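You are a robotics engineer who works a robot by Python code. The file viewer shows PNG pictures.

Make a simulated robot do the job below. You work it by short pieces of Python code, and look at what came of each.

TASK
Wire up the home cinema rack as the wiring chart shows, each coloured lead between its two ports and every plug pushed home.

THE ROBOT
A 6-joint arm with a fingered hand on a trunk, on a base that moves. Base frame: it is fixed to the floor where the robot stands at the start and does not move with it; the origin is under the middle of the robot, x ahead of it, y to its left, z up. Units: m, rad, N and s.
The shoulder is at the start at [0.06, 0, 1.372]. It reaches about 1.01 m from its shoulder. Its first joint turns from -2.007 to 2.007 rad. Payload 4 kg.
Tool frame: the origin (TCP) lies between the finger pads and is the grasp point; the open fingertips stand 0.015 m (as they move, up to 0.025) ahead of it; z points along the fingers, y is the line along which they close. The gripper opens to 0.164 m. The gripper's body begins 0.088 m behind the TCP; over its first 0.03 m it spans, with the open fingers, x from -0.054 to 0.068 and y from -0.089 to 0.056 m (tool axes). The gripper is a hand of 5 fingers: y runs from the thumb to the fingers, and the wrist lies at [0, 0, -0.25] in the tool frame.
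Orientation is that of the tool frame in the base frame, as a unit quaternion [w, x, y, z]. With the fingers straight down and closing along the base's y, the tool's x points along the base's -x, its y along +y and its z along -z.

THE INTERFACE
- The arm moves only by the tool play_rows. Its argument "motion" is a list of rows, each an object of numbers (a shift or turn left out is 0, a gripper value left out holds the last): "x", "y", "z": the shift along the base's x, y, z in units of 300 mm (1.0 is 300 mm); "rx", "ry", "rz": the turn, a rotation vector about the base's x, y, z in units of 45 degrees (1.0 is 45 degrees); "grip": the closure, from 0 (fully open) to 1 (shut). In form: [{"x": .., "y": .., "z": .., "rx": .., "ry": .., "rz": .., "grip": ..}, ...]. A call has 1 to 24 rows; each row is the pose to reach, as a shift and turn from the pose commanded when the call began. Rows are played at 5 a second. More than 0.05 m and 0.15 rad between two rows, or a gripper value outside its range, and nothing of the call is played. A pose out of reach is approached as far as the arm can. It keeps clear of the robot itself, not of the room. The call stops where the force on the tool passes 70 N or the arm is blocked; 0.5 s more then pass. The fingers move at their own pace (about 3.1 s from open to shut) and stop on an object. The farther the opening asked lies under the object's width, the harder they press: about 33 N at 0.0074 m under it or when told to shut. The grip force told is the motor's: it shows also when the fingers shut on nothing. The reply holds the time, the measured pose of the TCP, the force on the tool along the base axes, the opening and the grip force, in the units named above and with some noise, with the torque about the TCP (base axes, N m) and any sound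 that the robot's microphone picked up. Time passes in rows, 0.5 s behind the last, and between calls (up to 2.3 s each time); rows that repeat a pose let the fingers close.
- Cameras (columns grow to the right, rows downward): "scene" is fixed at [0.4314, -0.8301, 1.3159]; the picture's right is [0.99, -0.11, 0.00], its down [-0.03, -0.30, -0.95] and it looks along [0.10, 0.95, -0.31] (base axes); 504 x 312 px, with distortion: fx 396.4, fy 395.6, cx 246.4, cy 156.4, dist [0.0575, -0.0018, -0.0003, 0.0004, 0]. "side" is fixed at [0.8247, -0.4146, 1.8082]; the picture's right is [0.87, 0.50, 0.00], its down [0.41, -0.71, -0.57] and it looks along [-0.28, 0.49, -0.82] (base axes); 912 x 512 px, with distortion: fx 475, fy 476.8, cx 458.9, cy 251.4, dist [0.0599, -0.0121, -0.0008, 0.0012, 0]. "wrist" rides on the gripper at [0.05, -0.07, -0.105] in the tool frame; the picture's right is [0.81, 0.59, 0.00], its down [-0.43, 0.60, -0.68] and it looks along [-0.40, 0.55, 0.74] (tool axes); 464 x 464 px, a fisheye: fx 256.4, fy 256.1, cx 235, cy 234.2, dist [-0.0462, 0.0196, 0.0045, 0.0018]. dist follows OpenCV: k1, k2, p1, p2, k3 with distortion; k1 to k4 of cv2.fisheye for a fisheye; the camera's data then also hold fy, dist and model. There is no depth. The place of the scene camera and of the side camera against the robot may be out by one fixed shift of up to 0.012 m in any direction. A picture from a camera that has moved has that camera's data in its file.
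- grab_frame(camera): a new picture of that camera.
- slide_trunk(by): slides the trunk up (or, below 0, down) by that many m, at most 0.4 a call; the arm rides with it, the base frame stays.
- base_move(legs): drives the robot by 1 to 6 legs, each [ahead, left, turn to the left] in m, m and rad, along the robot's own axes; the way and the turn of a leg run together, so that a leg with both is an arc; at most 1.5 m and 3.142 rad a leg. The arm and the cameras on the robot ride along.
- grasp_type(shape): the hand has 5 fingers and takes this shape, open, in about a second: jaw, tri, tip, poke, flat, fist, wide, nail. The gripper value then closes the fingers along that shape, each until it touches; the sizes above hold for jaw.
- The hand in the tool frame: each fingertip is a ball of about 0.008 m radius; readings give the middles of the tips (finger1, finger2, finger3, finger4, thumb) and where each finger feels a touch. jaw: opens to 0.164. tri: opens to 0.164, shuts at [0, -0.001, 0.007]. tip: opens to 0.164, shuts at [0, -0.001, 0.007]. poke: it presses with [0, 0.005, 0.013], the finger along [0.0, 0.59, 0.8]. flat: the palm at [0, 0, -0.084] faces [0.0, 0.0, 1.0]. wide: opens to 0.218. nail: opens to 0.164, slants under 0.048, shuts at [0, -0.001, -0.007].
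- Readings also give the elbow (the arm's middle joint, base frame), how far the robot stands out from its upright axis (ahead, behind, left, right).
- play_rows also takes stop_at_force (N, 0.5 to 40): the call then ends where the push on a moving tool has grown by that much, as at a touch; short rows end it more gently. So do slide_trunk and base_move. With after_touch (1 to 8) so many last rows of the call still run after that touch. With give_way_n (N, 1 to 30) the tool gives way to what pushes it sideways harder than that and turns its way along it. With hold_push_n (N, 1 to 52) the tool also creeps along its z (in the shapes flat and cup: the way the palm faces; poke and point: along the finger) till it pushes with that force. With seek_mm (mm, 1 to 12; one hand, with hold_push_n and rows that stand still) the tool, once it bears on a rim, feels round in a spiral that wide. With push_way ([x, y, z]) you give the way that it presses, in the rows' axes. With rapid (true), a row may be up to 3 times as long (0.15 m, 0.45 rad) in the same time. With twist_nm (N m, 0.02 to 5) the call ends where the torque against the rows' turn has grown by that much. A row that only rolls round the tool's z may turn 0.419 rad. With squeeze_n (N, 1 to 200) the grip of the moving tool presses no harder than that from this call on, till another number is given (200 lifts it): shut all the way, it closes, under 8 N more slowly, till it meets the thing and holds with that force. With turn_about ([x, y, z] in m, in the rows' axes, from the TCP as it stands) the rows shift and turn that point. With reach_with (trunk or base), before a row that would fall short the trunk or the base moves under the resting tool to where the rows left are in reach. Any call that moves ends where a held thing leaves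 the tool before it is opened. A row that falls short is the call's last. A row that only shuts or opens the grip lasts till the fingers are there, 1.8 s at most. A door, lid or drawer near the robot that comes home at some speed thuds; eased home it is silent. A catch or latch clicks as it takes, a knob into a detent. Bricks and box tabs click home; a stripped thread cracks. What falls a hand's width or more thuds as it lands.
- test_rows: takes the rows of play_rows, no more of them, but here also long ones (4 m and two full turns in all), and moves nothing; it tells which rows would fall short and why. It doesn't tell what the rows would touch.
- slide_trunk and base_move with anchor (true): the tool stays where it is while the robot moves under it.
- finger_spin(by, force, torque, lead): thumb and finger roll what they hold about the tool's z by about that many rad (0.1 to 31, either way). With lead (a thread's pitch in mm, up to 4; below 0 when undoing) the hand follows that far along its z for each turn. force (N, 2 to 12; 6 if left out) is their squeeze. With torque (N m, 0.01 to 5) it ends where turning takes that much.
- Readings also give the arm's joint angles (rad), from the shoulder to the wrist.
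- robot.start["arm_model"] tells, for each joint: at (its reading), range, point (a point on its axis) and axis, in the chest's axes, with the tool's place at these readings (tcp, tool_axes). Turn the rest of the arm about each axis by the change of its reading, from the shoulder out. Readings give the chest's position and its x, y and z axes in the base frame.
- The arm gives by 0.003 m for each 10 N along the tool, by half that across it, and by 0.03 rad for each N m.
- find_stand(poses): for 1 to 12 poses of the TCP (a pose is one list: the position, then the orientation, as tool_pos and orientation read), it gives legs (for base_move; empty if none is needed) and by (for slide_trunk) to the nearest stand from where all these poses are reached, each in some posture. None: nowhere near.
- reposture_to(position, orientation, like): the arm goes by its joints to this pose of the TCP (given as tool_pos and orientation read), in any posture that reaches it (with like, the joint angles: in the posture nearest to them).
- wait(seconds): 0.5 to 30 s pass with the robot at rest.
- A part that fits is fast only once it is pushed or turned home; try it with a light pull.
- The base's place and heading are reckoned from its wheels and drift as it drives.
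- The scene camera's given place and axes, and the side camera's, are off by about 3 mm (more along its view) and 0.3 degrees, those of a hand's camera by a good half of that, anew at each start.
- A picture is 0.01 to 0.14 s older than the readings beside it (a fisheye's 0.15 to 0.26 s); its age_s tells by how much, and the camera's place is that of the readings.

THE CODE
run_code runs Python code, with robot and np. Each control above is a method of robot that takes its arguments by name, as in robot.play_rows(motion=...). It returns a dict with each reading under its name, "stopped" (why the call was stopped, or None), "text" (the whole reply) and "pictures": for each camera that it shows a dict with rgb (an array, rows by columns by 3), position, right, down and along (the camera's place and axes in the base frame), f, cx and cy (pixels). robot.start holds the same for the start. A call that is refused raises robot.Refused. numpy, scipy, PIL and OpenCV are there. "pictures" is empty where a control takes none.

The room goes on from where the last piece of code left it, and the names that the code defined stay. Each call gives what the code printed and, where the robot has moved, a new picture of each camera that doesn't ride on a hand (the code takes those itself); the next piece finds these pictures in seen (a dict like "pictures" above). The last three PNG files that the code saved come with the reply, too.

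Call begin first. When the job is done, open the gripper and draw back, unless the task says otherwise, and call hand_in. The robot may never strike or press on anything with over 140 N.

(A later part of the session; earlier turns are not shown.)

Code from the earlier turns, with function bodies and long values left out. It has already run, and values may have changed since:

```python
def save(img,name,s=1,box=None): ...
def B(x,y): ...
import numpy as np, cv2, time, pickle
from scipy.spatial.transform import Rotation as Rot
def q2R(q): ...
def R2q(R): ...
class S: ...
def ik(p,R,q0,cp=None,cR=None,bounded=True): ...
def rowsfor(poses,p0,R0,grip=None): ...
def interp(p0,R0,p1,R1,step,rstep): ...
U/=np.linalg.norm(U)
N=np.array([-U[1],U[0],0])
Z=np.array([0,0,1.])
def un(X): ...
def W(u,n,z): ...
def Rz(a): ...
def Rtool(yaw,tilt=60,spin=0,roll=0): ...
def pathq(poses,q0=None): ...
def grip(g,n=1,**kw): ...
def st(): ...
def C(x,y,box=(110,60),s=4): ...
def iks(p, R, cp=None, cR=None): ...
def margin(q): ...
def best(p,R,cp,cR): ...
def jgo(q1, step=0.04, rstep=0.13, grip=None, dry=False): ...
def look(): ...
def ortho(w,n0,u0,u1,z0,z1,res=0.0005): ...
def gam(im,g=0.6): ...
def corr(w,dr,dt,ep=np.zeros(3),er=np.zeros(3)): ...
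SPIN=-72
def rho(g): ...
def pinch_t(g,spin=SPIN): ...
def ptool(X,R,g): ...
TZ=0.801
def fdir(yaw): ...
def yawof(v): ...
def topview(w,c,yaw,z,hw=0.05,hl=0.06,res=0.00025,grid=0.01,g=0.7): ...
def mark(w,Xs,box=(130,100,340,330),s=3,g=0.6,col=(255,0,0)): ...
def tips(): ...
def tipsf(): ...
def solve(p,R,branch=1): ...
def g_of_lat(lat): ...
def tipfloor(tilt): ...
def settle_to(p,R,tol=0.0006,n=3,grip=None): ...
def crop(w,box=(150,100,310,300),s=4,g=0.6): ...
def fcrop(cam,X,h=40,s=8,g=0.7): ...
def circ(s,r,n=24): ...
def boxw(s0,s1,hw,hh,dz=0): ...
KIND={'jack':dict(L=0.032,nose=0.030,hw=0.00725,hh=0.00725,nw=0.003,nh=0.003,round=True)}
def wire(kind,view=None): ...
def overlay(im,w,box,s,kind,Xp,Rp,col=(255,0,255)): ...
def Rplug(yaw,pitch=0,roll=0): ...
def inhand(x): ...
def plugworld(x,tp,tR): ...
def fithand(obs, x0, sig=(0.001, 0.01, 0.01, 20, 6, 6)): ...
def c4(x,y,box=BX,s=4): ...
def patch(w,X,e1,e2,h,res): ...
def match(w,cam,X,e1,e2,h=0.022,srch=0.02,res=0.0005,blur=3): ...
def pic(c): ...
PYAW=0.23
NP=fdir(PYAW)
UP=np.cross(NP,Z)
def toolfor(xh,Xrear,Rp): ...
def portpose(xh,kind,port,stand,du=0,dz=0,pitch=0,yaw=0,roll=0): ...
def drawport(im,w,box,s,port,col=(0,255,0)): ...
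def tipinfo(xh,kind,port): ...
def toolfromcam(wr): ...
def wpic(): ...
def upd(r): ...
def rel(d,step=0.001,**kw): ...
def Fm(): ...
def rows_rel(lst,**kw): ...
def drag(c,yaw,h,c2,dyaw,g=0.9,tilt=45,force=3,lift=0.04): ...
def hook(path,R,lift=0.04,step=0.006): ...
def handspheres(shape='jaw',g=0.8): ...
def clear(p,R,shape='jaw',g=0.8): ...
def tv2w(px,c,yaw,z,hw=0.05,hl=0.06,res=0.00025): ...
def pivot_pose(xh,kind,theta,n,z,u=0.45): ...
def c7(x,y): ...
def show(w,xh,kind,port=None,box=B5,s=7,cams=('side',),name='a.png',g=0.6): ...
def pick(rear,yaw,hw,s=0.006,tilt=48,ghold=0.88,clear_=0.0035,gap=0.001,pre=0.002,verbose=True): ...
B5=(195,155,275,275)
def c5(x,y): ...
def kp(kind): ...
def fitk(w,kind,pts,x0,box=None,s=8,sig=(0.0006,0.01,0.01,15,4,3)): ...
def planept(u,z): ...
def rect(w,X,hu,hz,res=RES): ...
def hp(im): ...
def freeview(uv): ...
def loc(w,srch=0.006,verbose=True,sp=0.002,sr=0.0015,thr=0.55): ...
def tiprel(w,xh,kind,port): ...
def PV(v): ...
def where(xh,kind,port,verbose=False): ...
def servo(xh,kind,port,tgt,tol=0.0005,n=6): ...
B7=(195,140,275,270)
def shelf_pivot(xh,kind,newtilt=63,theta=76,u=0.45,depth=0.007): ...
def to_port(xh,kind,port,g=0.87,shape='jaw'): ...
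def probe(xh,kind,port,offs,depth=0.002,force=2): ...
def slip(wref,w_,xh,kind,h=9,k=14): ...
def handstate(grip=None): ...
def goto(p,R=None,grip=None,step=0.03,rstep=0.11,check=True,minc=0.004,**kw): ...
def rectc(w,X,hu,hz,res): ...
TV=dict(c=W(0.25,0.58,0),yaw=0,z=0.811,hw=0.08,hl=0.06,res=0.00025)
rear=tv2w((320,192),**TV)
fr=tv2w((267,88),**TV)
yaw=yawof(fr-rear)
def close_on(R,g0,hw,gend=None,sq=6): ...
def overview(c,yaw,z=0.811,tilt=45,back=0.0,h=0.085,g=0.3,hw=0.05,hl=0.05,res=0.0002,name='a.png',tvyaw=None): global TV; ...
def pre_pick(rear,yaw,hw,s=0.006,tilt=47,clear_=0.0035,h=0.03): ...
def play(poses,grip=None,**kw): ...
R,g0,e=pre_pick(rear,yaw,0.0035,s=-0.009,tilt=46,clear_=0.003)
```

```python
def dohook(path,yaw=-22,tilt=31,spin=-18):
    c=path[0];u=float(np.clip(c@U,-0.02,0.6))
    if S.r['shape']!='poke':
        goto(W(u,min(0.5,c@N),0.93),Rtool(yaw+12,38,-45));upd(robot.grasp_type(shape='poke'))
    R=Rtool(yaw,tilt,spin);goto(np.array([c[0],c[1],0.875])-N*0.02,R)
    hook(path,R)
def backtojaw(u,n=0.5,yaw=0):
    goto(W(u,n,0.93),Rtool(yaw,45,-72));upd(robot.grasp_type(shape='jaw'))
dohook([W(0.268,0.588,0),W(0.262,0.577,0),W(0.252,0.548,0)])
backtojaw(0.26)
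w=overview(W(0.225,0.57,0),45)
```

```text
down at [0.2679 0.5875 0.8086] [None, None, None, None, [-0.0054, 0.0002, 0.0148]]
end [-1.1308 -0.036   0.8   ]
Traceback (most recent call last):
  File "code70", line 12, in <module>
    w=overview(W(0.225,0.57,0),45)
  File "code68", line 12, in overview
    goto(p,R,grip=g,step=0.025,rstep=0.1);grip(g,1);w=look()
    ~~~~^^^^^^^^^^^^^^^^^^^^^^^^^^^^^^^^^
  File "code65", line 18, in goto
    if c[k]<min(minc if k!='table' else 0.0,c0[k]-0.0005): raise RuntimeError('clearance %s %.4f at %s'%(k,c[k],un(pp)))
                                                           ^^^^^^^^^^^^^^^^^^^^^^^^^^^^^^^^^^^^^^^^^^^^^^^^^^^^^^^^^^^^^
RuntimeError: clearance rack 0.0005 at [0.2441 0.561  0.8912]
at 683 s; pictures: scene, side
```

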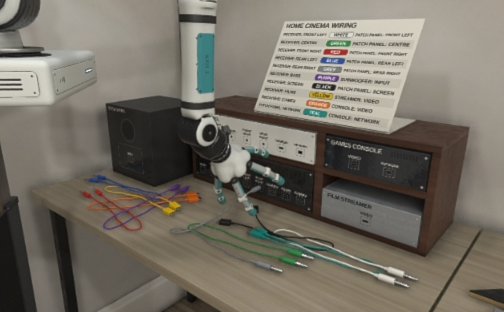

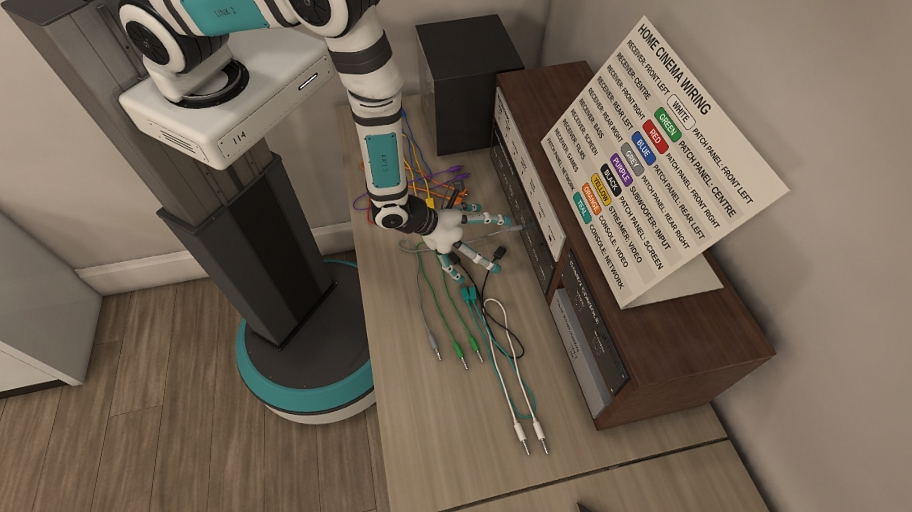

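```python
def overview(c,yaw,z=0.811,tilt=45,back=0.0,h=0.085,g=0.35,hw=0.05,hl=0.05,res=0.0002,name='a.png',tvyaw=None):
    global TV
    R=Rtool(yaw,tilt,SPIN);f=fdir(yaw);p=np.array([c[0],c[1],TZ+h])-f*(back+0.012)+np.cross(f,Z)*0.008
    for i in range(30):
        cl=clear(p,R,g=g)
        if cl['rack']<0.008 or cl['sub']<0.008: p=p-N*0.004
        else: break
    g1=1-S.r['opening']/0.164
    if g1<g-0.05: grip(g,1,squeeze_n=6);grip(g,1)
    goto(p,R,step=0.025,rstep=0.1)
    if abs(g1-g)>0.02: grip(g,1,squeeze_n=6)
    w=look()
    TV=dict(c=np.array(c),yaw=yaw if tvyaw is None else tvyaw,z=z,hw=hw,hl=hl,res=res);save(topview(w,**TV),name);return w
w=overview(W(0.228,0.57,0),40)
```

```text
at 688 s; pictures: scene, side, a.png
```

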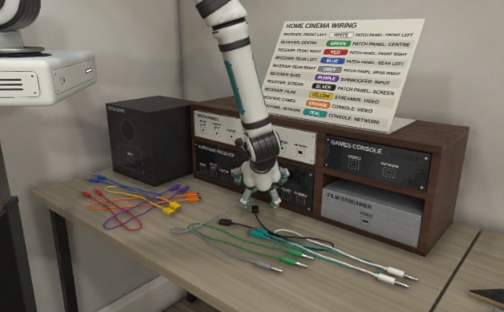

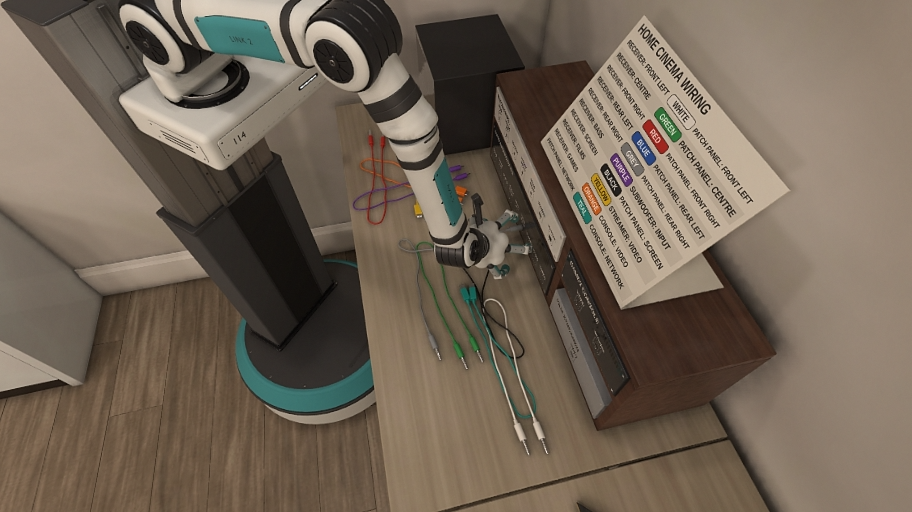

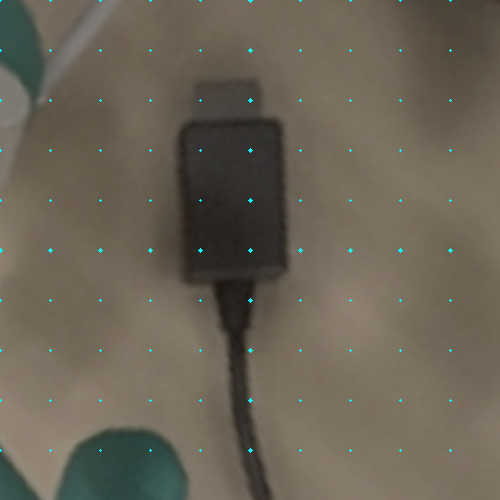

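```python
KIND['hdmi'].update(hw=0.0098)
def readplug(r_,f_):
    rear=tv2w(r_,**TV);fr=tv2w(f_,**TV);yaw=yawof(fr-rear);print('rear',un(rear),'yaw',round(yaw,1),'len',round(np.linalg.norm(fr-rear)*1000,1));return rear,yaw
rear,yaw=readplug((238,272),(233,120))
R,g0,e=pre_pick(rear,yaw,0.0098,s=0.005,tilt=46)
close_on(R,g0,0.0098,gend=0.9)
rel(Z*0.008-fdir(yaw)*0.015,step=0.003);ws=[look()];tips()
for sq in [10,15,20]:
    grip(0.9,3,squeeze_n=sq);upd(robot.wait(seconds=1.5));ws.append(S.w);tips()
    if S.r['opening']<0.027: break
save(np.hstack([crop(x,B5,5,0.55) for x in ws]),'a.png')
```

```text
rear [0.229  0.5651 0.811 ] yaw 41.9 len 30.4
clr 0.015 margin 0.63
touch err [0.7 1.8 0.2] True
 t 702.3 tips [[0, -13, 3], [13, -4, 3], [17, 13, 5], [-16, 12, 5], [-17, -5, 4]] op 0.0273 gf 6.3 touch [None, None, [11, 13, 5], [-10, 13, 5], None]
STOPPED: stopped in row 3: the held thing left the tool; the commanded pose is now the measured one
 t 704.0 tips [[-1, -12, 3], [13, -4, 3], [17, 13, 5], [-16, 12, 5], [-15, -5, 3]] op 0.0268 gf 5.9 touch [None, None, [11, 12, 6], [-10, 12, 6], None]
 t 706.7 tips [[0, -10, 1], [11, -3, 2], [16, 10, 4], [-16, 10, 5], [-12, -4, 2]] op 0.0255 gf 10.2 touch [None, None, [10, 10, 4], [-11, 9, 5], None]
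at 707 s; pictures: scene, side, a.png
```

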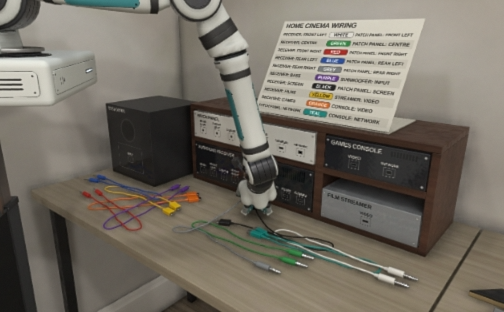

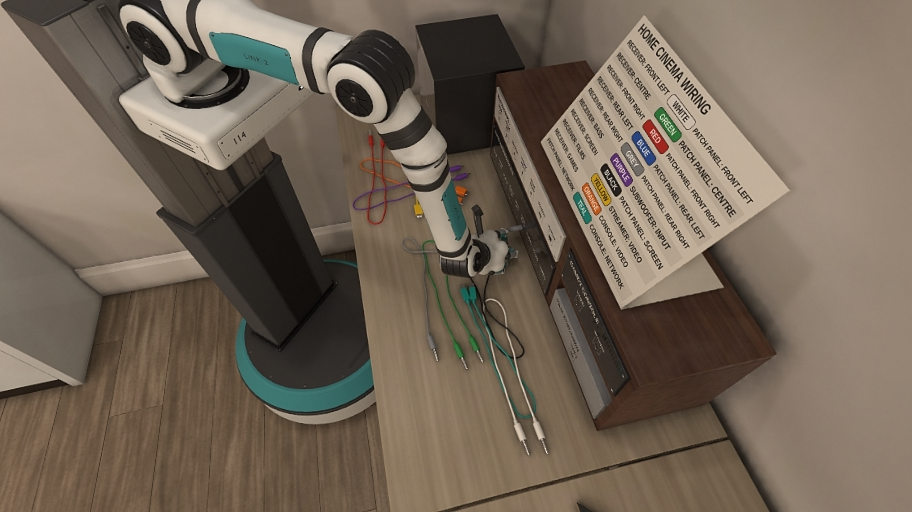

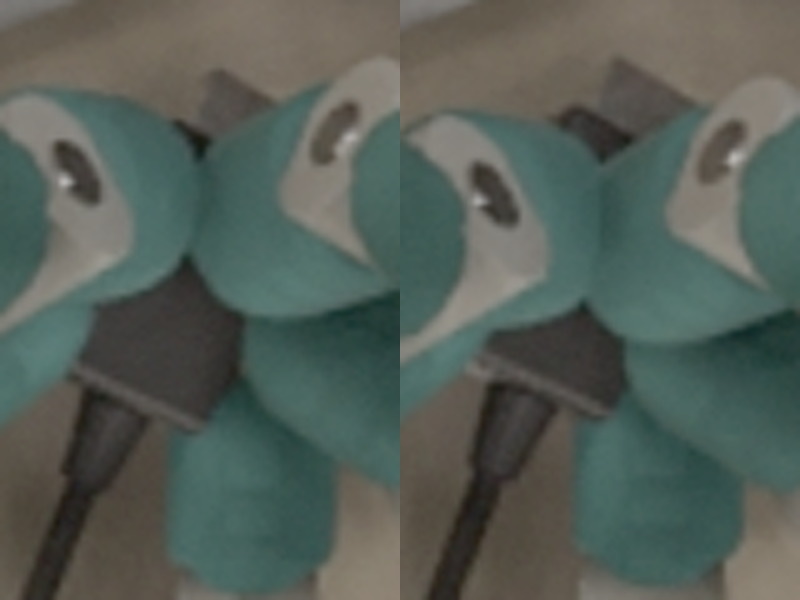

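```python
ws=[]
for sq in [14,19]:
    grip(0.92,3,squeeze_n=sq);upd(robot.wait(seconds=1.5));ws.append(S.w);tips()
    upd(robot.wait(seconds=3));tips()
    t=S.r.get('touch')
    if t is None or t[2] is None or t[3] is None: break
save(np.hstack([crop(x,B5,8,0.5) for x in ws]),'a.png')
```

```text
t 716.1 tips [[0, -9, 0], [9, -3, 2], [16, 9, 4], [-16, 8, 4], [-11, -4, 3]] op 0.0245 gf 13.1 touch [None, None, [12, 8, 4], [-11, 7, 4], None]
 t 719.3 tips [[0, -9, 0], [9, -3, 2], [16, 9, 4], [-16, 8, 4], [-11, -4, 3]] op 0.0245 gf 13.3 touch [None, None, [10, 8, 4], [-11, 7, 4], None]
 t 722.2 tips [[-1, -7, 0], [8, -2, 0], [15, 7, 3], [-15, 8, 3], [-10, -3, 0]] op 0.0249 gf 19.2 touch [None, None, [11, 7, 2], [-10, 7, 3], None]
 t 725.4 tips [[-1, -7, 0], [8, -2, 0], [15, 7, 3], [-15, 8, 3], [-10, -3, 0]] op 0.0249 gf 18.6 touch [None, None, [11, 6, 3], [-11, 6, 3], None]
at 726 s; pictures: scene, side, a.png
```

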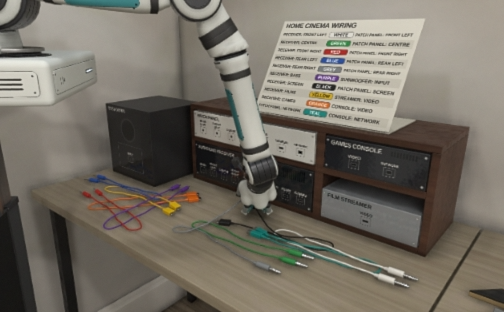

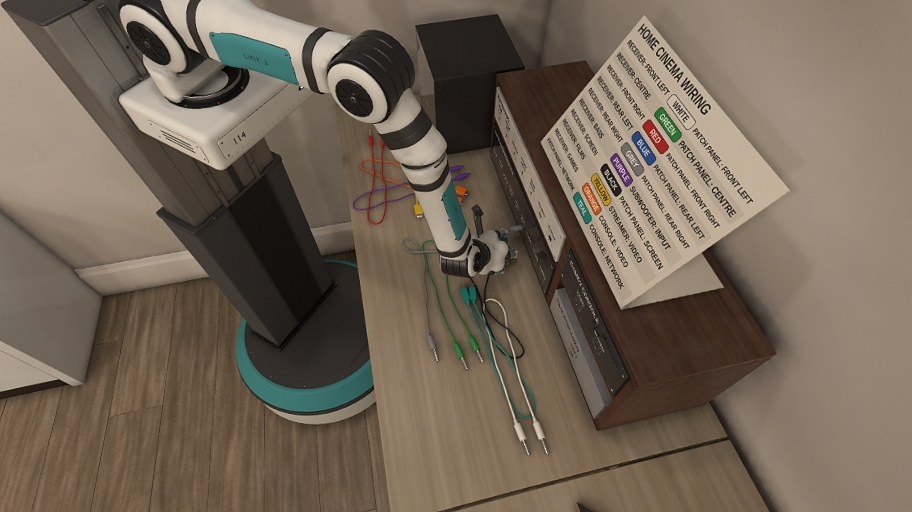

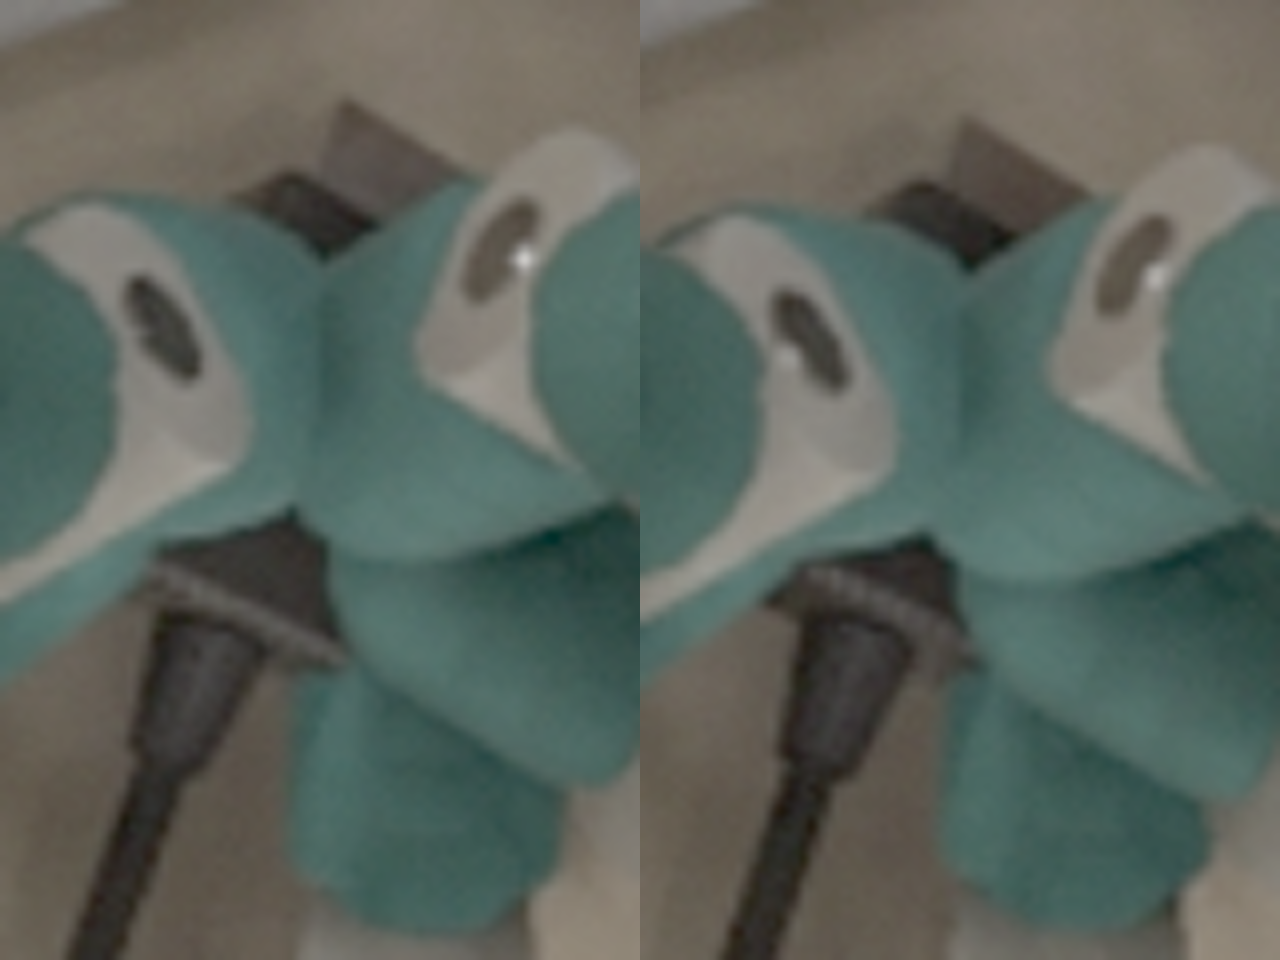

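```python
w=ws[-1]
xh=fitk(w,'hdmi',dict(nTL=(325,119),nfront=(445,191),bTL=(285,177,.7),sh=(375,232),rtop=(175,570),rtop_=(320,642),rbot=(127,604,.8),boot=(180,768)),[0,0.012,0.0,52,0,0])
show(w,xh,'hdmi',None,box=B5,s=6,cams=(),name='a.png',g=0.5)
X,R_=inhand(xh);t=np.radians(xh[3]);fw=lambda y,z:-y*np.cos(t)+z*np.sin(t)
print('shoulder fwd',fw(xh[1],xh[2])+0.03,'joint2',fw(-0.027,-0.011)+0.008,'joint1',fw(-0.05,-0.042)+0.011)
```

```text
fit [-0.2 10.8 -1.4] [59.1  1.   0.7] sd [0.5 0.8 1.  1.  0.7 2.1] res [ 0.7 -0.4  0.1 -0.7  0.1 -0.6  0.1 -0.5 -1.   0.6 -0.8 -0.3 -0.1 -0.1  0.5  0.2  0.2]
shoulder fwd 0.023200996834368808 joint2 0.012449688552787393 joint1 0.0006893283671558573
at 726 s; pictures: a.png
```

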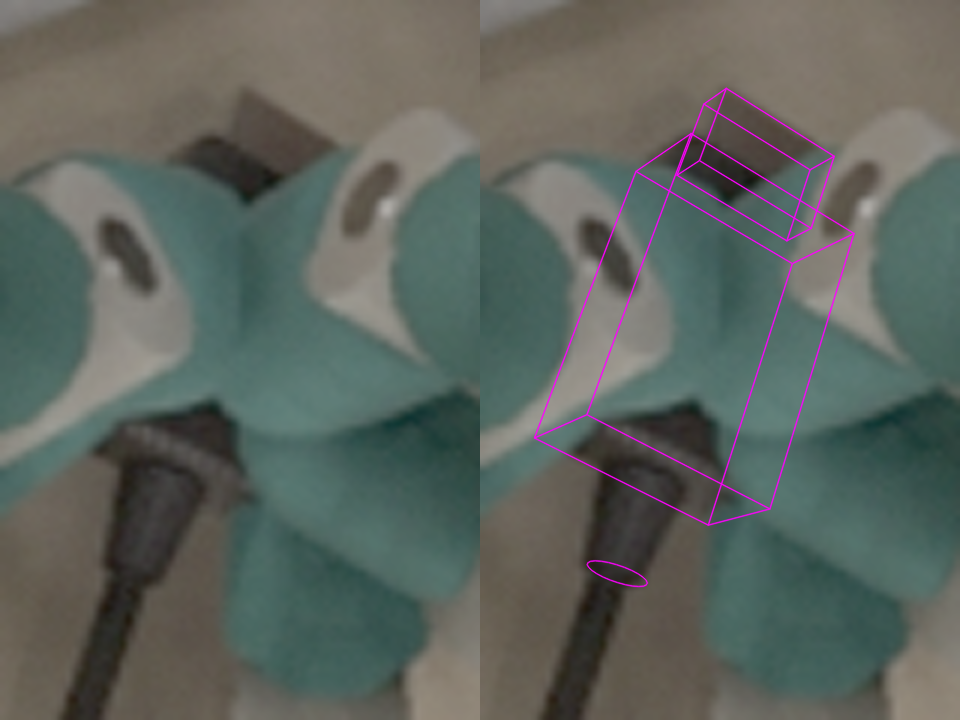

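```python
def holding():
    t=S.r.get('touch');return t is not None and (t[2] is not None or t[3] is not None) and S.r['grip_force']>3
def play(poses,grip=None,**kw):
    i=0;tries=0
    while i<len(poses):
        ch=poses[i:i+24]
        r=upd(robot.play_rows(motion=rowsfor(ch,S.p,S.R,grip),**kw))
        if r['stopped']:
            if 'left the tool' in r['stopped']:
                print('(left-the-tool stop)',end='');tips()
                if holding() and tries<3:
                    tries+=1;d=[np.linalg.norm(p-S.p)+0.2*Rot.from_matrix(R@S.R.T).magnitude() for p,R in ch];i+=int(np.argmin(d));continue
                raise RuntimeError('lost the plug?')
            if 'as much as was asked' not in r['stopped']: print('STOPPED:',r['stopped'])
            return r
        if 'out of reach' in r['text'] or (not kw and (np.linalg.norm(S.p-ch[-1][0])>0.012 or Rot.from_matrix(S.R@ch[-1][1].T).magnitude()>0.06)):
            print([l for l in r['text'].split('\n') if l.startswith(('out of','force','joint a'))]);raise RuntimeError('fell short')
        i+=24
    return r
def handstate(grip=None):
    r=S.r
    if r['shape']=='poke': return [('poke',1)]
    g=1-r['opening']/0.164
    if r['grip_force']>3: return [('curl',g)] if r['grip_force']>12 else [('jaw',min(1,g+0.06))]
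    return [('jaw',g)]+([('jaw',grip)] if grip is not None else [])
def to_port(xh,kind,port,**kw):
    p,R=portpose(xh,kind,port,0.05,dz=0.015,**kw);goto(p,R,step=0.015,rstep=0.06)
    p,R=portpose(xh,kind,port,-KIND[kind]['nose']);c=clear(p,R,'curl');print('clear at home',min(c['rack'],c['sub']),c['table'])
    p,R=portpose(xh,kind,port,0.008,**kw);goto(p,R,step=0.008)
rel(Z*0.025,step=0.006)
to_port(xh,'hdmi','R_SCR',pitch=6,yaw=-5);tips();wref=ws[-1]
servo(xh,'hdmi','R_SCR',(0.0015,-0.003,0.0013),tol=0.0006);print(slip(wref,S.w,xh,'hdmi'))
r=rel(NP*0.006,step=0.0007,stop_at_force=2)
rows_rel([(NP*0.001,None)]*3)
for k in range(8):
    e=where(xh,'hdmi','R_SCR');print(np.round(e*1000,1),np.round(Fm(),1),slip(wref,S.w,xh,'hdmi'))
    if e[1]>0.003: break
    push=0.0008 if Fm()[1]>-2 else 0
    rows_rel([(PV((-0.0006,push,-0.0005)),None)]*2)
tips();show(S.wl,xh,'hdmi','R_SCR',box=B7,s=6,cams=(),g=0.5)
```

```text
clear at home 0.0069 0.0251
 t 734.9 tips [[0, -7, 0], [8, 0, 0], [16, 8, 3], [-15, 9, 4], [-10, -3, 2]] op 0.0231 gf 19.0 touch [None, None, [12, 6, 4], [-11, 6, 4], None]
servo 1 [ 2.  -3.8  1.8]
slip 0.4 mm (side 1.1 px, ncc 0.86)
[ 2.4 -4.6  2. ] [-0.1 -0.9  0.4] slip 1.0 mm (side 1.0 px, ncc 0.85)
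[ 2.4 -4.5  1.9] [-0.1 -2.9  0.6] slip 1.0 mm (side 1.0 px, ncc 0.84)
[ 2.  -4.6  0.9] [ 0.3 -5.   0.4] slip 1.0 mm (side 1.0 px, ncc 0.84)
[ 1.7 -4.8  0.9] [ 0.4 -0.6  0.1] slip 1.0 mm (side 1.0 px, ncc 0.82)
[ 0.3 -4.6  0.6] [-0.1 -2.3 -0.2] slip 0.9 mm (side 1.3 px, ncc 0.80)
[ 0.3 -4.6  0.7] [-0.1 -2.6  0.1] slip 0.9 mm (side 1.3 px, ncc 0.81)
[ 0.3 -4.6  0.7] [ 0.2 -2.3  0.2] slip 0.9 mm (side 1.3 px, ncc 0.80)
[-1.1 -4.7  0.5] [ 0.2 -2.2  0. ] slip 0.9 mm (side 1.3 px, ncc 0.81)
 t 748.3 tips [[1, -8, 3], [8, -1, 2], [16, 6, 5], [-15, 7, 4], [-9, -3, 3]] op 0.0167 gf 16.3 touch [None, None, [12, 5, 6], [-10, 6, 5], None]
at 748 s; pictures: scene, side, a.png
```

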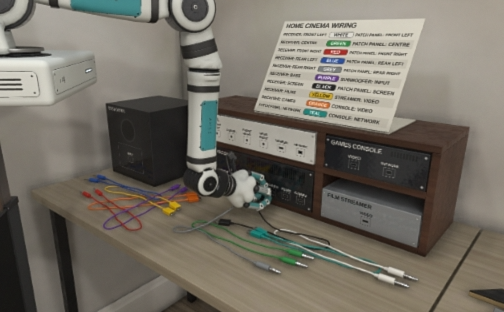

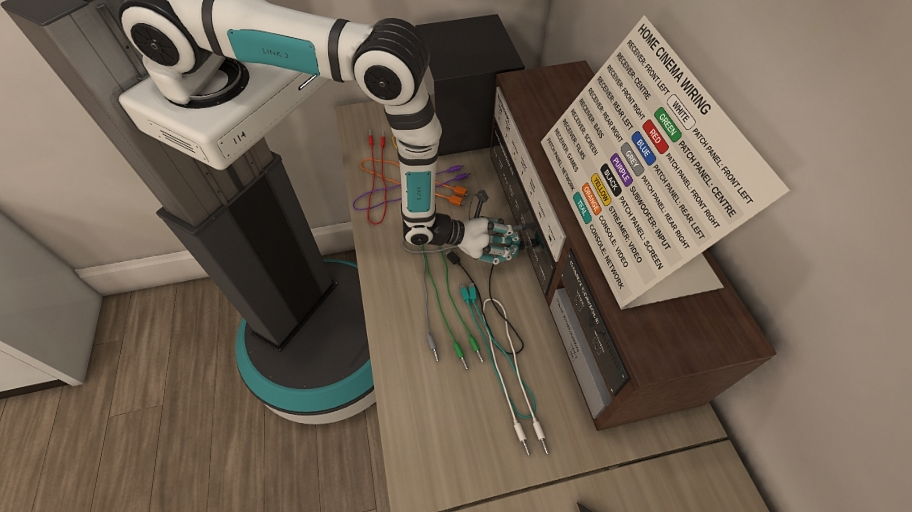

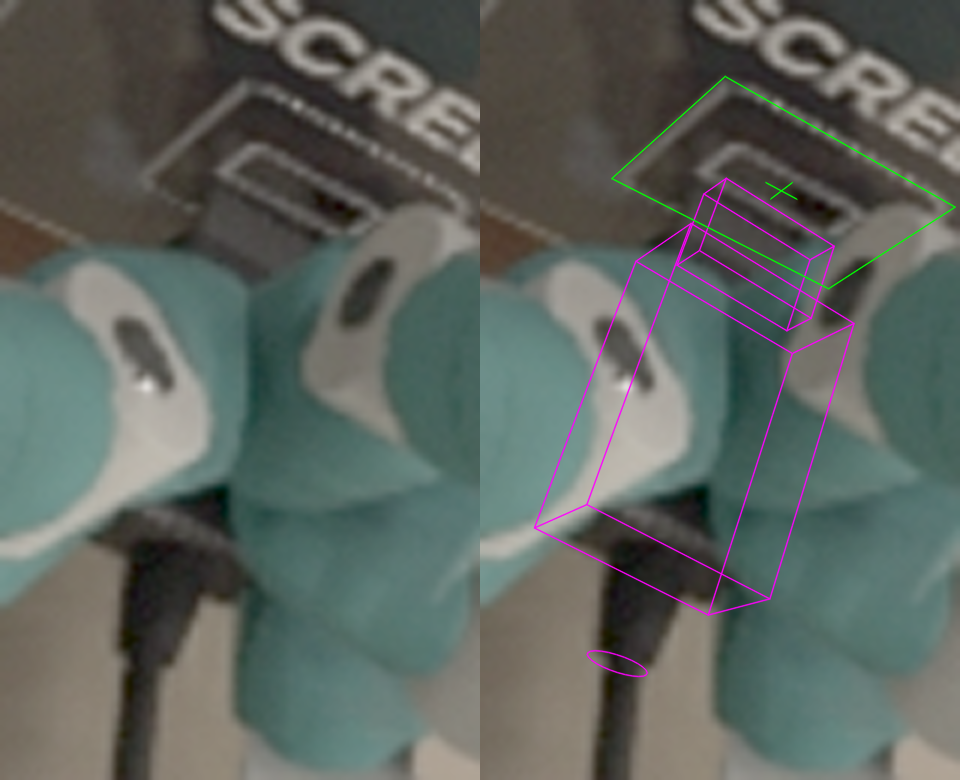

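```python
rows_rel([(-NP*0.005,None),(-NP*0.012,None),(-NP*0.02,None),(-NP*0.03,None),(-NP*0.04,None)]);tips()
for i in range(3): upd(robot.wait(seconds=3));tips()
rel(U*0.01,step=0.005);rel(-U*0.01,step=0.005);w=look();tips()
save(crop(w,B5,8,0.5),'a.png')
```

```text
t 749.9 tips [[1, -8, 3], [8, -1, 2], [16, 6, 5], [-15, 7, 4], [-9, -3, 3]] op 0.0167 gf 16.7 touch [None, None, [12, 5, 6], [-11, 7, 5], None]
 t 753.0 tips [[1, -8, 3], [8, -1, 2], [16, 6, 5], [-15, 7, 4], [-9, -3, 3]] op 0.0167 gf 16.4 touch [None, None, [12, 5, 4], [-11, 7, 4], None]
 t 756.0 tips [[1, -8, 3], [8, -1, 2], [16, 6, 5], [-15, 7, 4], [-9, -3, 3]] op 0.0167 gf 16.2 touch [None, None, [12, 5, 4], [-11, 6, 5], None]
 t 759.0 tips [[1, -8, 3], [8, -1, 2], [16, 6, 5], [-15, 7, 4], [-9, -3, 3]] op 0.0167 gf 16.5 touch [None, None, [12, 5, 6], [-10, 7, 5], None]
 t 761.1 tips [[1, -8, 3], [8, -1, 2], [16, 6, 5], [-15, 7, 4], [-9, -3, 3]] op 0.0167 gf 16.1 touch [None, None, [12, 4, 5], [-11, 6, 5], None]
at 761 s; pictures: scene, side, a.png
```

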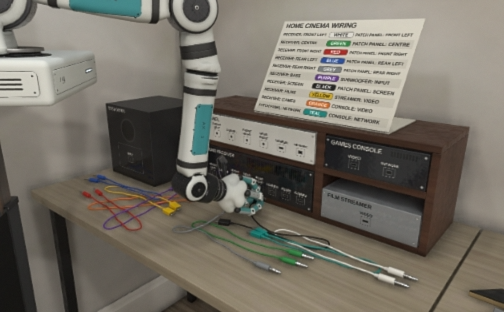

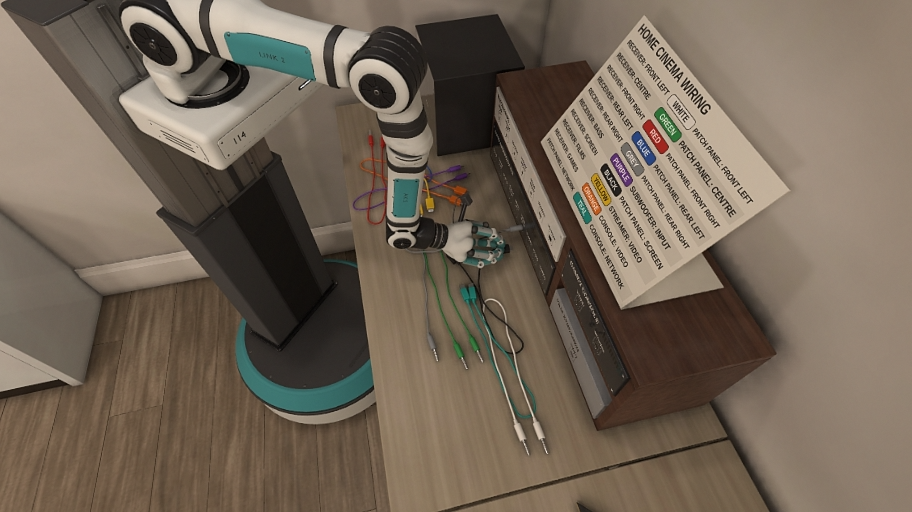

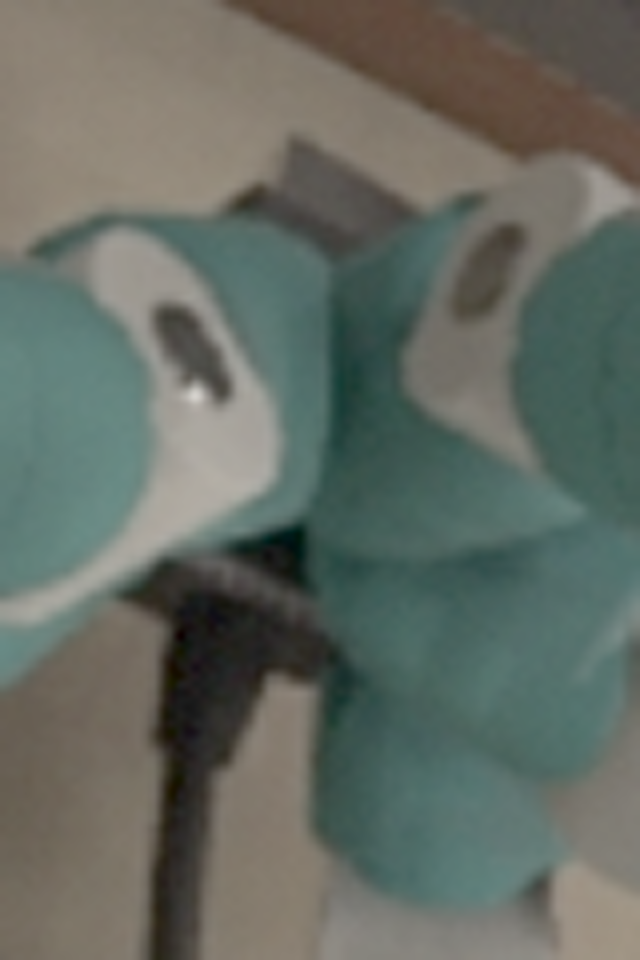

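```python
xh=fitk(w,'hdmi',dict(nTL=(295,137),nfront=(415,210),bTL=(256,185,.7),sh=(362,243),rtop=(185,558),rtop_=(320,622),rbot=(122,597,.7),rbot_=(300,681,.7),boot=(193,755)),[0.0003,0.010,0.0,68,0,0]);wref=w
show(w,xh,'hdmi',None,box=B5,s=5,cams=(),name='b.png',g=0.5)
def corner_entry(xh,kind,port,wref,start=(0.0015,0.0013),nst=9,goal=0.0028):
    servo(xh,kind,port,(start[0],-0.0035,start[1]),tol=0.0006)
    r=rel(NP*0.006,step=0.0007,stop_at_force=2)
    rows_rel([(NP*0.001,None)]*3)
    for k in range(nst):
        e=where(xh,kind,port);print(np.round(e*1000,1),np.round(Fm(),1),slip(wref,S.w,xh,kind),S.r['opening'])
        if e[1]>goal: return True
        if k==nst-1: break
        F=Fm();push=float(np.clip((2.2+F[1])*0.0006,-0.0008,0.001))
        rows_rel([(PV((-0.0006 if F[0]<1.3 else 0,push,-0.0005 if F[2]<1.0 else 0)),None)]*2)
    return False
to_port(xh,'hdmi','R_SCR',pitch=4,yaw=-5)
corner_entry(xh,'hdmi','R_SCR',wref)
tips();show(S.wl,xh,'hdmi','R_SCR',box=B7,s=6,cams=(),g=0.5)
```

```text
fit [ 0.6 11.8  1. ] [65.2  1.6 -0.6] sd [0.5 0.8 1.  0.8 0.6 1.9] res [ 0.1 -0.5  1.  -0.   0.2 -0.8  0.5 -0.1 -1.5 -1.7  0.4 -1.3  0.5  0.2  0.1 -0.2  0.4 -0.2]
clear at home 0.0128 0.0218
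servo 1 [ 1.8 -4.   1.7]
[ 2.  -1.9  1.6] [-0.2 -2.6  0.6] slip 0.1 mm (side -0.1 px, ncc 0.98) 0.0167
[ 1.7 -1.9  1.3] [-0.2 -1.8  0.4] slip 0.0 mm (side 0.0 px, ncc 0.98) 0.0167
[ 0.5 -1.7  1.3] [ 1.2 -1.4  0.3] slip 0.1 mm (side -0.1 px, ncc 0.98) 0.0167
[ 0.5 -1.8  0.4] [ 1.1 -0.4  0.3] slip 0.3 mm (side -0.4 px, ncc 0.98) 0.0167
[ 0.1 -1.3 -0.1] [ 1.2 -2.6  0.6] slip 0.2 mm (side -0.6 px, ncc 0.98) 0.0167
[-0.8 -0.9 -0.2] [ 1.8 -2.8  0.8] slip 0.2 mm (side -0.9 px, ncc 0.97) 0.0167
[-0.5 -0.9 -0.4] [ 1.4 -2.7  1.5] slip 0.4 mm (side -0.7 px, ncc 0.98) 0.0167
[-0.5 -0.9 -0.4] [ 1.3 -2.5  1.3] slip 0.4 mm (side -0.7 px, ncc 0.98) 0.0167
[-0.9 -0.9 -0.4] [ 1.5 -1.9  0.7] slip 0.4 mm (side -0.7 px, ncc 0.98) 0.0167
 t 776.2 tips [[1, -8, 3], [8, -1, 2], [16, 6, 5], [-15, 7, 4], [-9, -3, 3]] op 0.0167 gf 16.5 touch [None, None, [13, 5, 5], [-10, 6, 4], None]
at 776 s; pictures: scene, side, b.png, a.png
```

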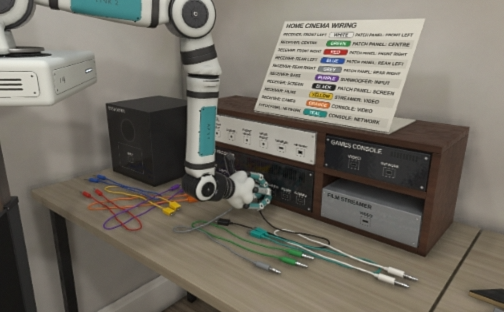

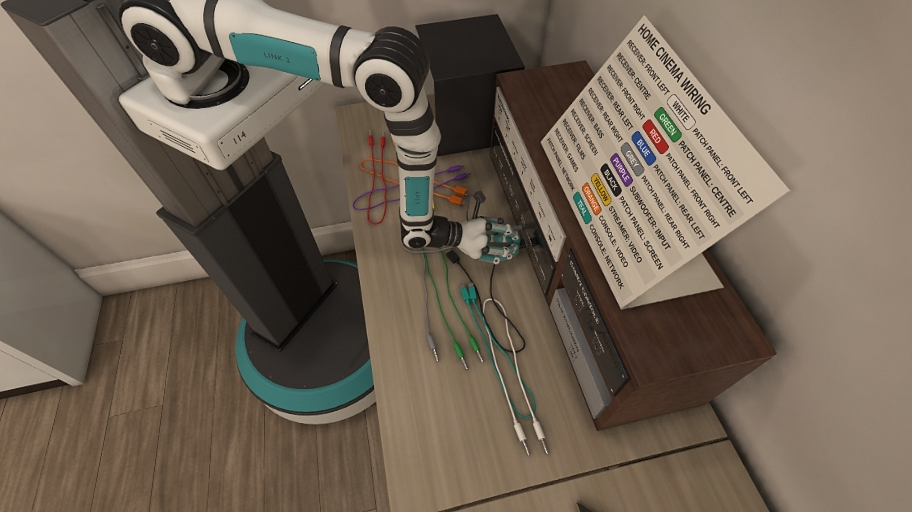

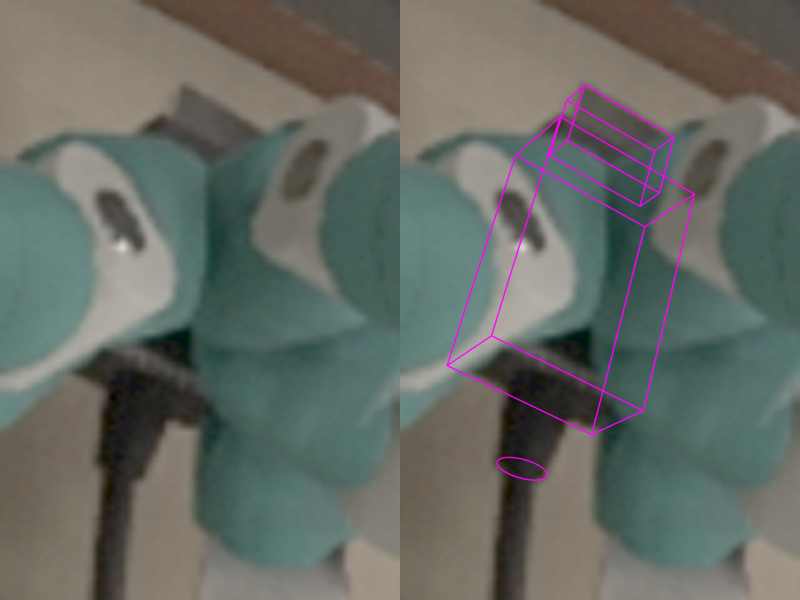

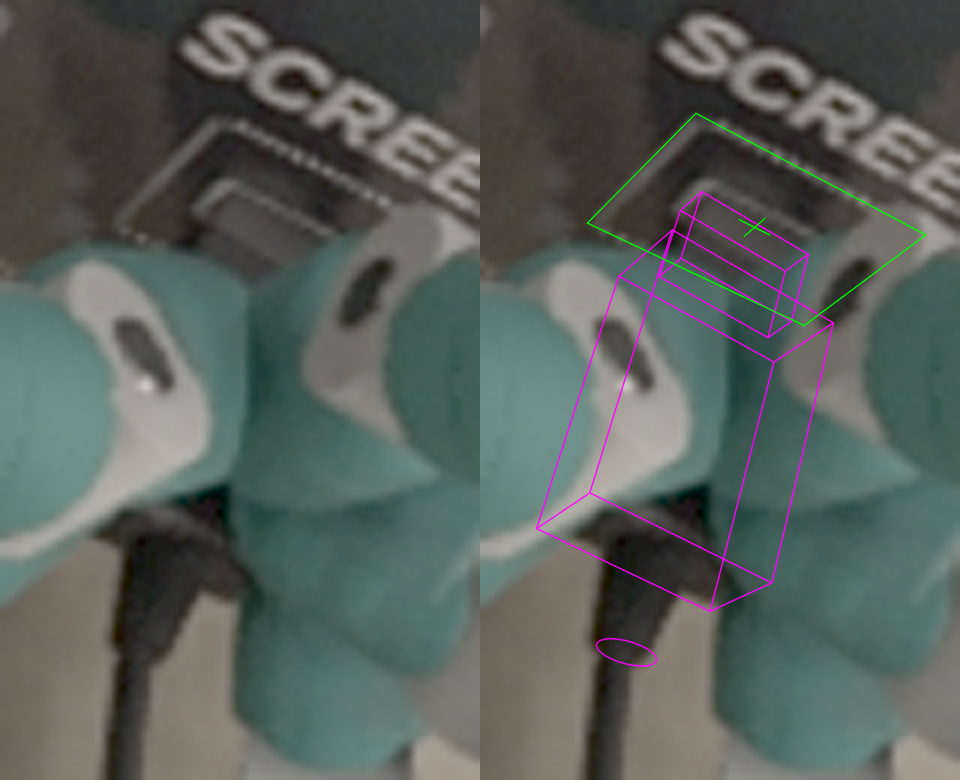

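```python
def turn_tip(xh,kind,dyaw=0,dpitch=0,droll=0,d=(0,0,0),n=3):
    X,R=plugworld(xh,S.p,S.R);k=KIND[kind];T=X+R[:,1]*(k['L']+k['nose']);poses=[]
    for i in range(1,n+1):
        Q=Rot.from_rotvec(np.radians(Z*dyaw+UP*dpitch+NP*droll)*i/n).as_matrix()
        poses.append((T+Q@(S.p-T)+PV(d)*i/n,Q@S.R))
    return upd(robot.play_rows(motion=rowsfor(poses+[poses[-1]],S.p,S.R)))
def rep(xh,kind,port,wref):
    e=where(xh,kind,port);X,R=plugworld(xh,S.wl['tp'],S.wl['tR'])
    print(np.round(e*1000,1),'F',np.round(Fm(),1),'yaw %.1f pitch %.1f'%(yawof(R[:,1])-PYAW,np.degrees(np.arcsin(R[2,1]))),slip(wref,S.w,xh,kind),S.r['opening']);return e
for k in range(3):
    turn_tip(xh,'hdmi',dyaw=1.7,dpitch=-1.4,d=(0.0002,0.0007,0.0002));e=rep(xh,'hdmi','R_SCR',wref)
for k in range(3):
    rows_rel([(NP*0.0012,None)]*2);e=rep(xh,'hdmi','R_SCR',wref)
    if Fm()[1]<-7: break
tips();show(S.wl,xh,'hdmi','R_SCR',box=(215,160,265,200),s=14,cams=(),g=0.5)
```

```text
[-1.2 -0.4 -0.4] F [ 0.8 -2.3  1. ] yaw -3.4 pitch 2.5 slip 0.2 mm (side -0.9 px, ncc 0.98) 0.0167
[-0.9 -0.2 -0.1] F [ 1.2 -3.8  1. ] yaw -1.8 pitch 1.4 slip -0.1 mm (side -0.7 px, ncc 0.98) 0.0167
[-0.9  0.4 -0.5] F [ 1.1 -5.6  1.4] yaw -0.1 pitch -0.4 slip -0.1 mm (side -0.7 px, ncc 0.98) 0.0167
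[-0.9  0.4 -0.5] F [ 1.2 -5.9  1.7] yaw -0.1 pitch -0.4 slip -0.1 mm (side -0.7 px, ncc 0.98) 0.0167
[-0.9  0.5 -0.6] F [ 1.3 -6.2  1.6] yaw -0.1 pitch -0.4 slip -0.3 mm (side -0.9 px, ncc 0.98) 0.0167
[-0.6  1.4 -1.1] F [ 0.5 -7.3  2.2] yaw -0.1 pitch -0.6 slip -0.5 mm (side -0.8 px, ncc 0.98) 0.0167
 t 783.8 tips [[1, -8, 3], [8, -1, 2], [16, 6, 5], [-16, 8, 5], [-9, -3, 3]] op 0.0167 gf 16.3 touch [None, None, [11, 5, 5], [-11, 6, 5], None]
at 784 s; pictures: scene, side, a.png
```

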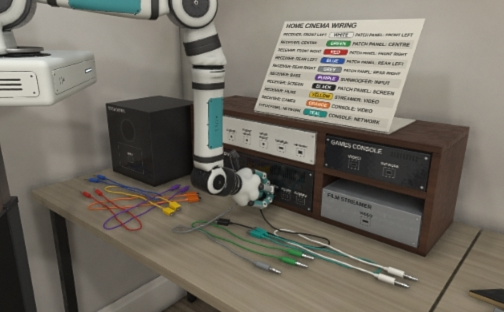

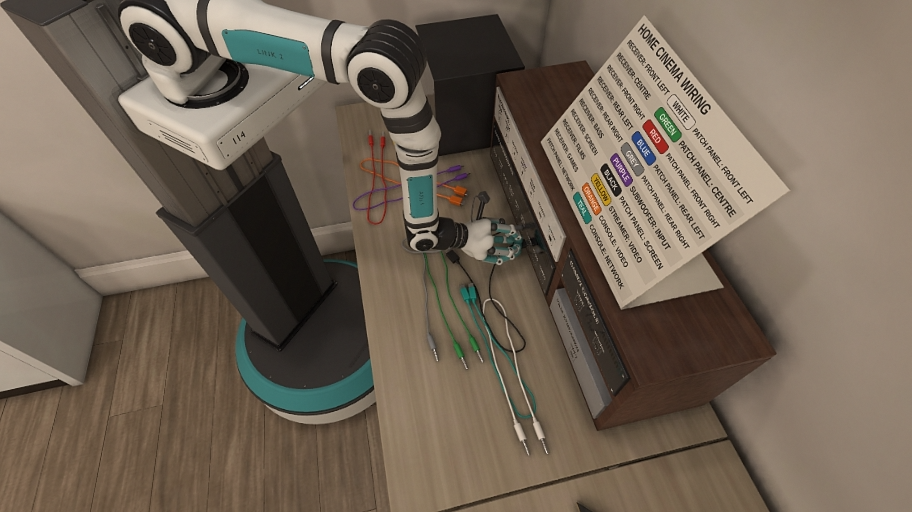

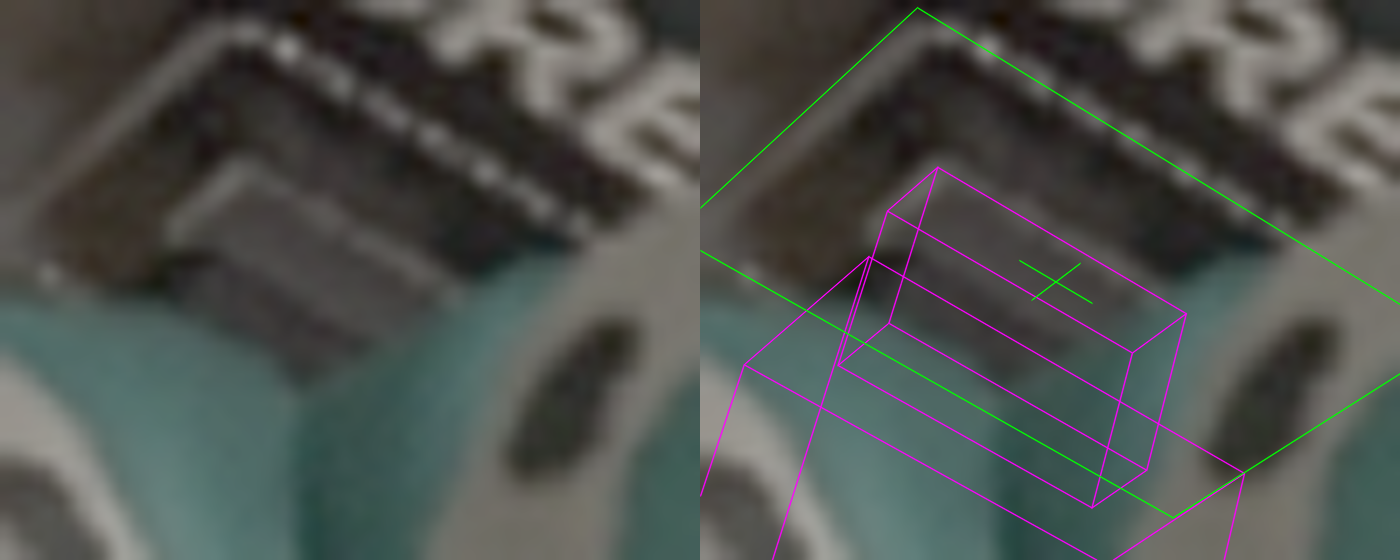

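```python
def push_home(xh,kind,port,wref,fmax=17,step=0.0016,n=14,kf=0.0004):
    snapped=False
    for k in range(n):
        F=Fm();r=rows_rel([(PV((np.clip(F[0]*kf,-.0006,.0006),step,np.clip((F[2]+0.2)*kf,-.0006,.0006))),None)]*2)
        e=rep(xh,kind,port,wref)
        if 'heard' in r or 'heard' in S.r: snapped=True;break
        if Fm()[1]<-fmax: break
    return snapped
push_home(xh,'hdmi','R_SCR',wref,fmax=14,n=8)
tips();show(S.wl,xh,'hdmi','R_SCR',box=B7,s=6,cams=(),g=0.5)
```

```text
[-0.3  2.1 -0.9] F [ 0.  -9.4  2.2] yaw -0.0 pitch -0.5 slip -0.6 mm (side -0.8 px, ncc 0.98) 0.0167
[-0.8  3.4  0.1] F [  1.  -11.1   2.4] yaw -0.1 pitch -0.7 slip -1.2 mm (side -0.5 px, ncc 0.98) 0.0168
[-0.8  3.7  0.3] F [  0.8 -11.9   2.3] yaw -0.1 pitch -0.7 slip -1.3 mm (side -0.4 px, ncc 0.99) 0.0168
SOUND heard snap
[-0.9  7.3  1.2] F [ 0.3 -8.7  1.7] yaw -0.1 pitch -0.6 slip -1.5 mm (side -0.1 px, ncc 0.95) 0.0168
 t 788.1 tips [[1, -8, 1], [8, -1, 2], [15, 7, 4], [-14, 7, 5], [-9, -3, 3]] op 0.0168 gf 16.7 touch [None, None, [12, 5, 5], [-11, 6, 5], None]
at 788 s; pictures: scene, side, a.png
```

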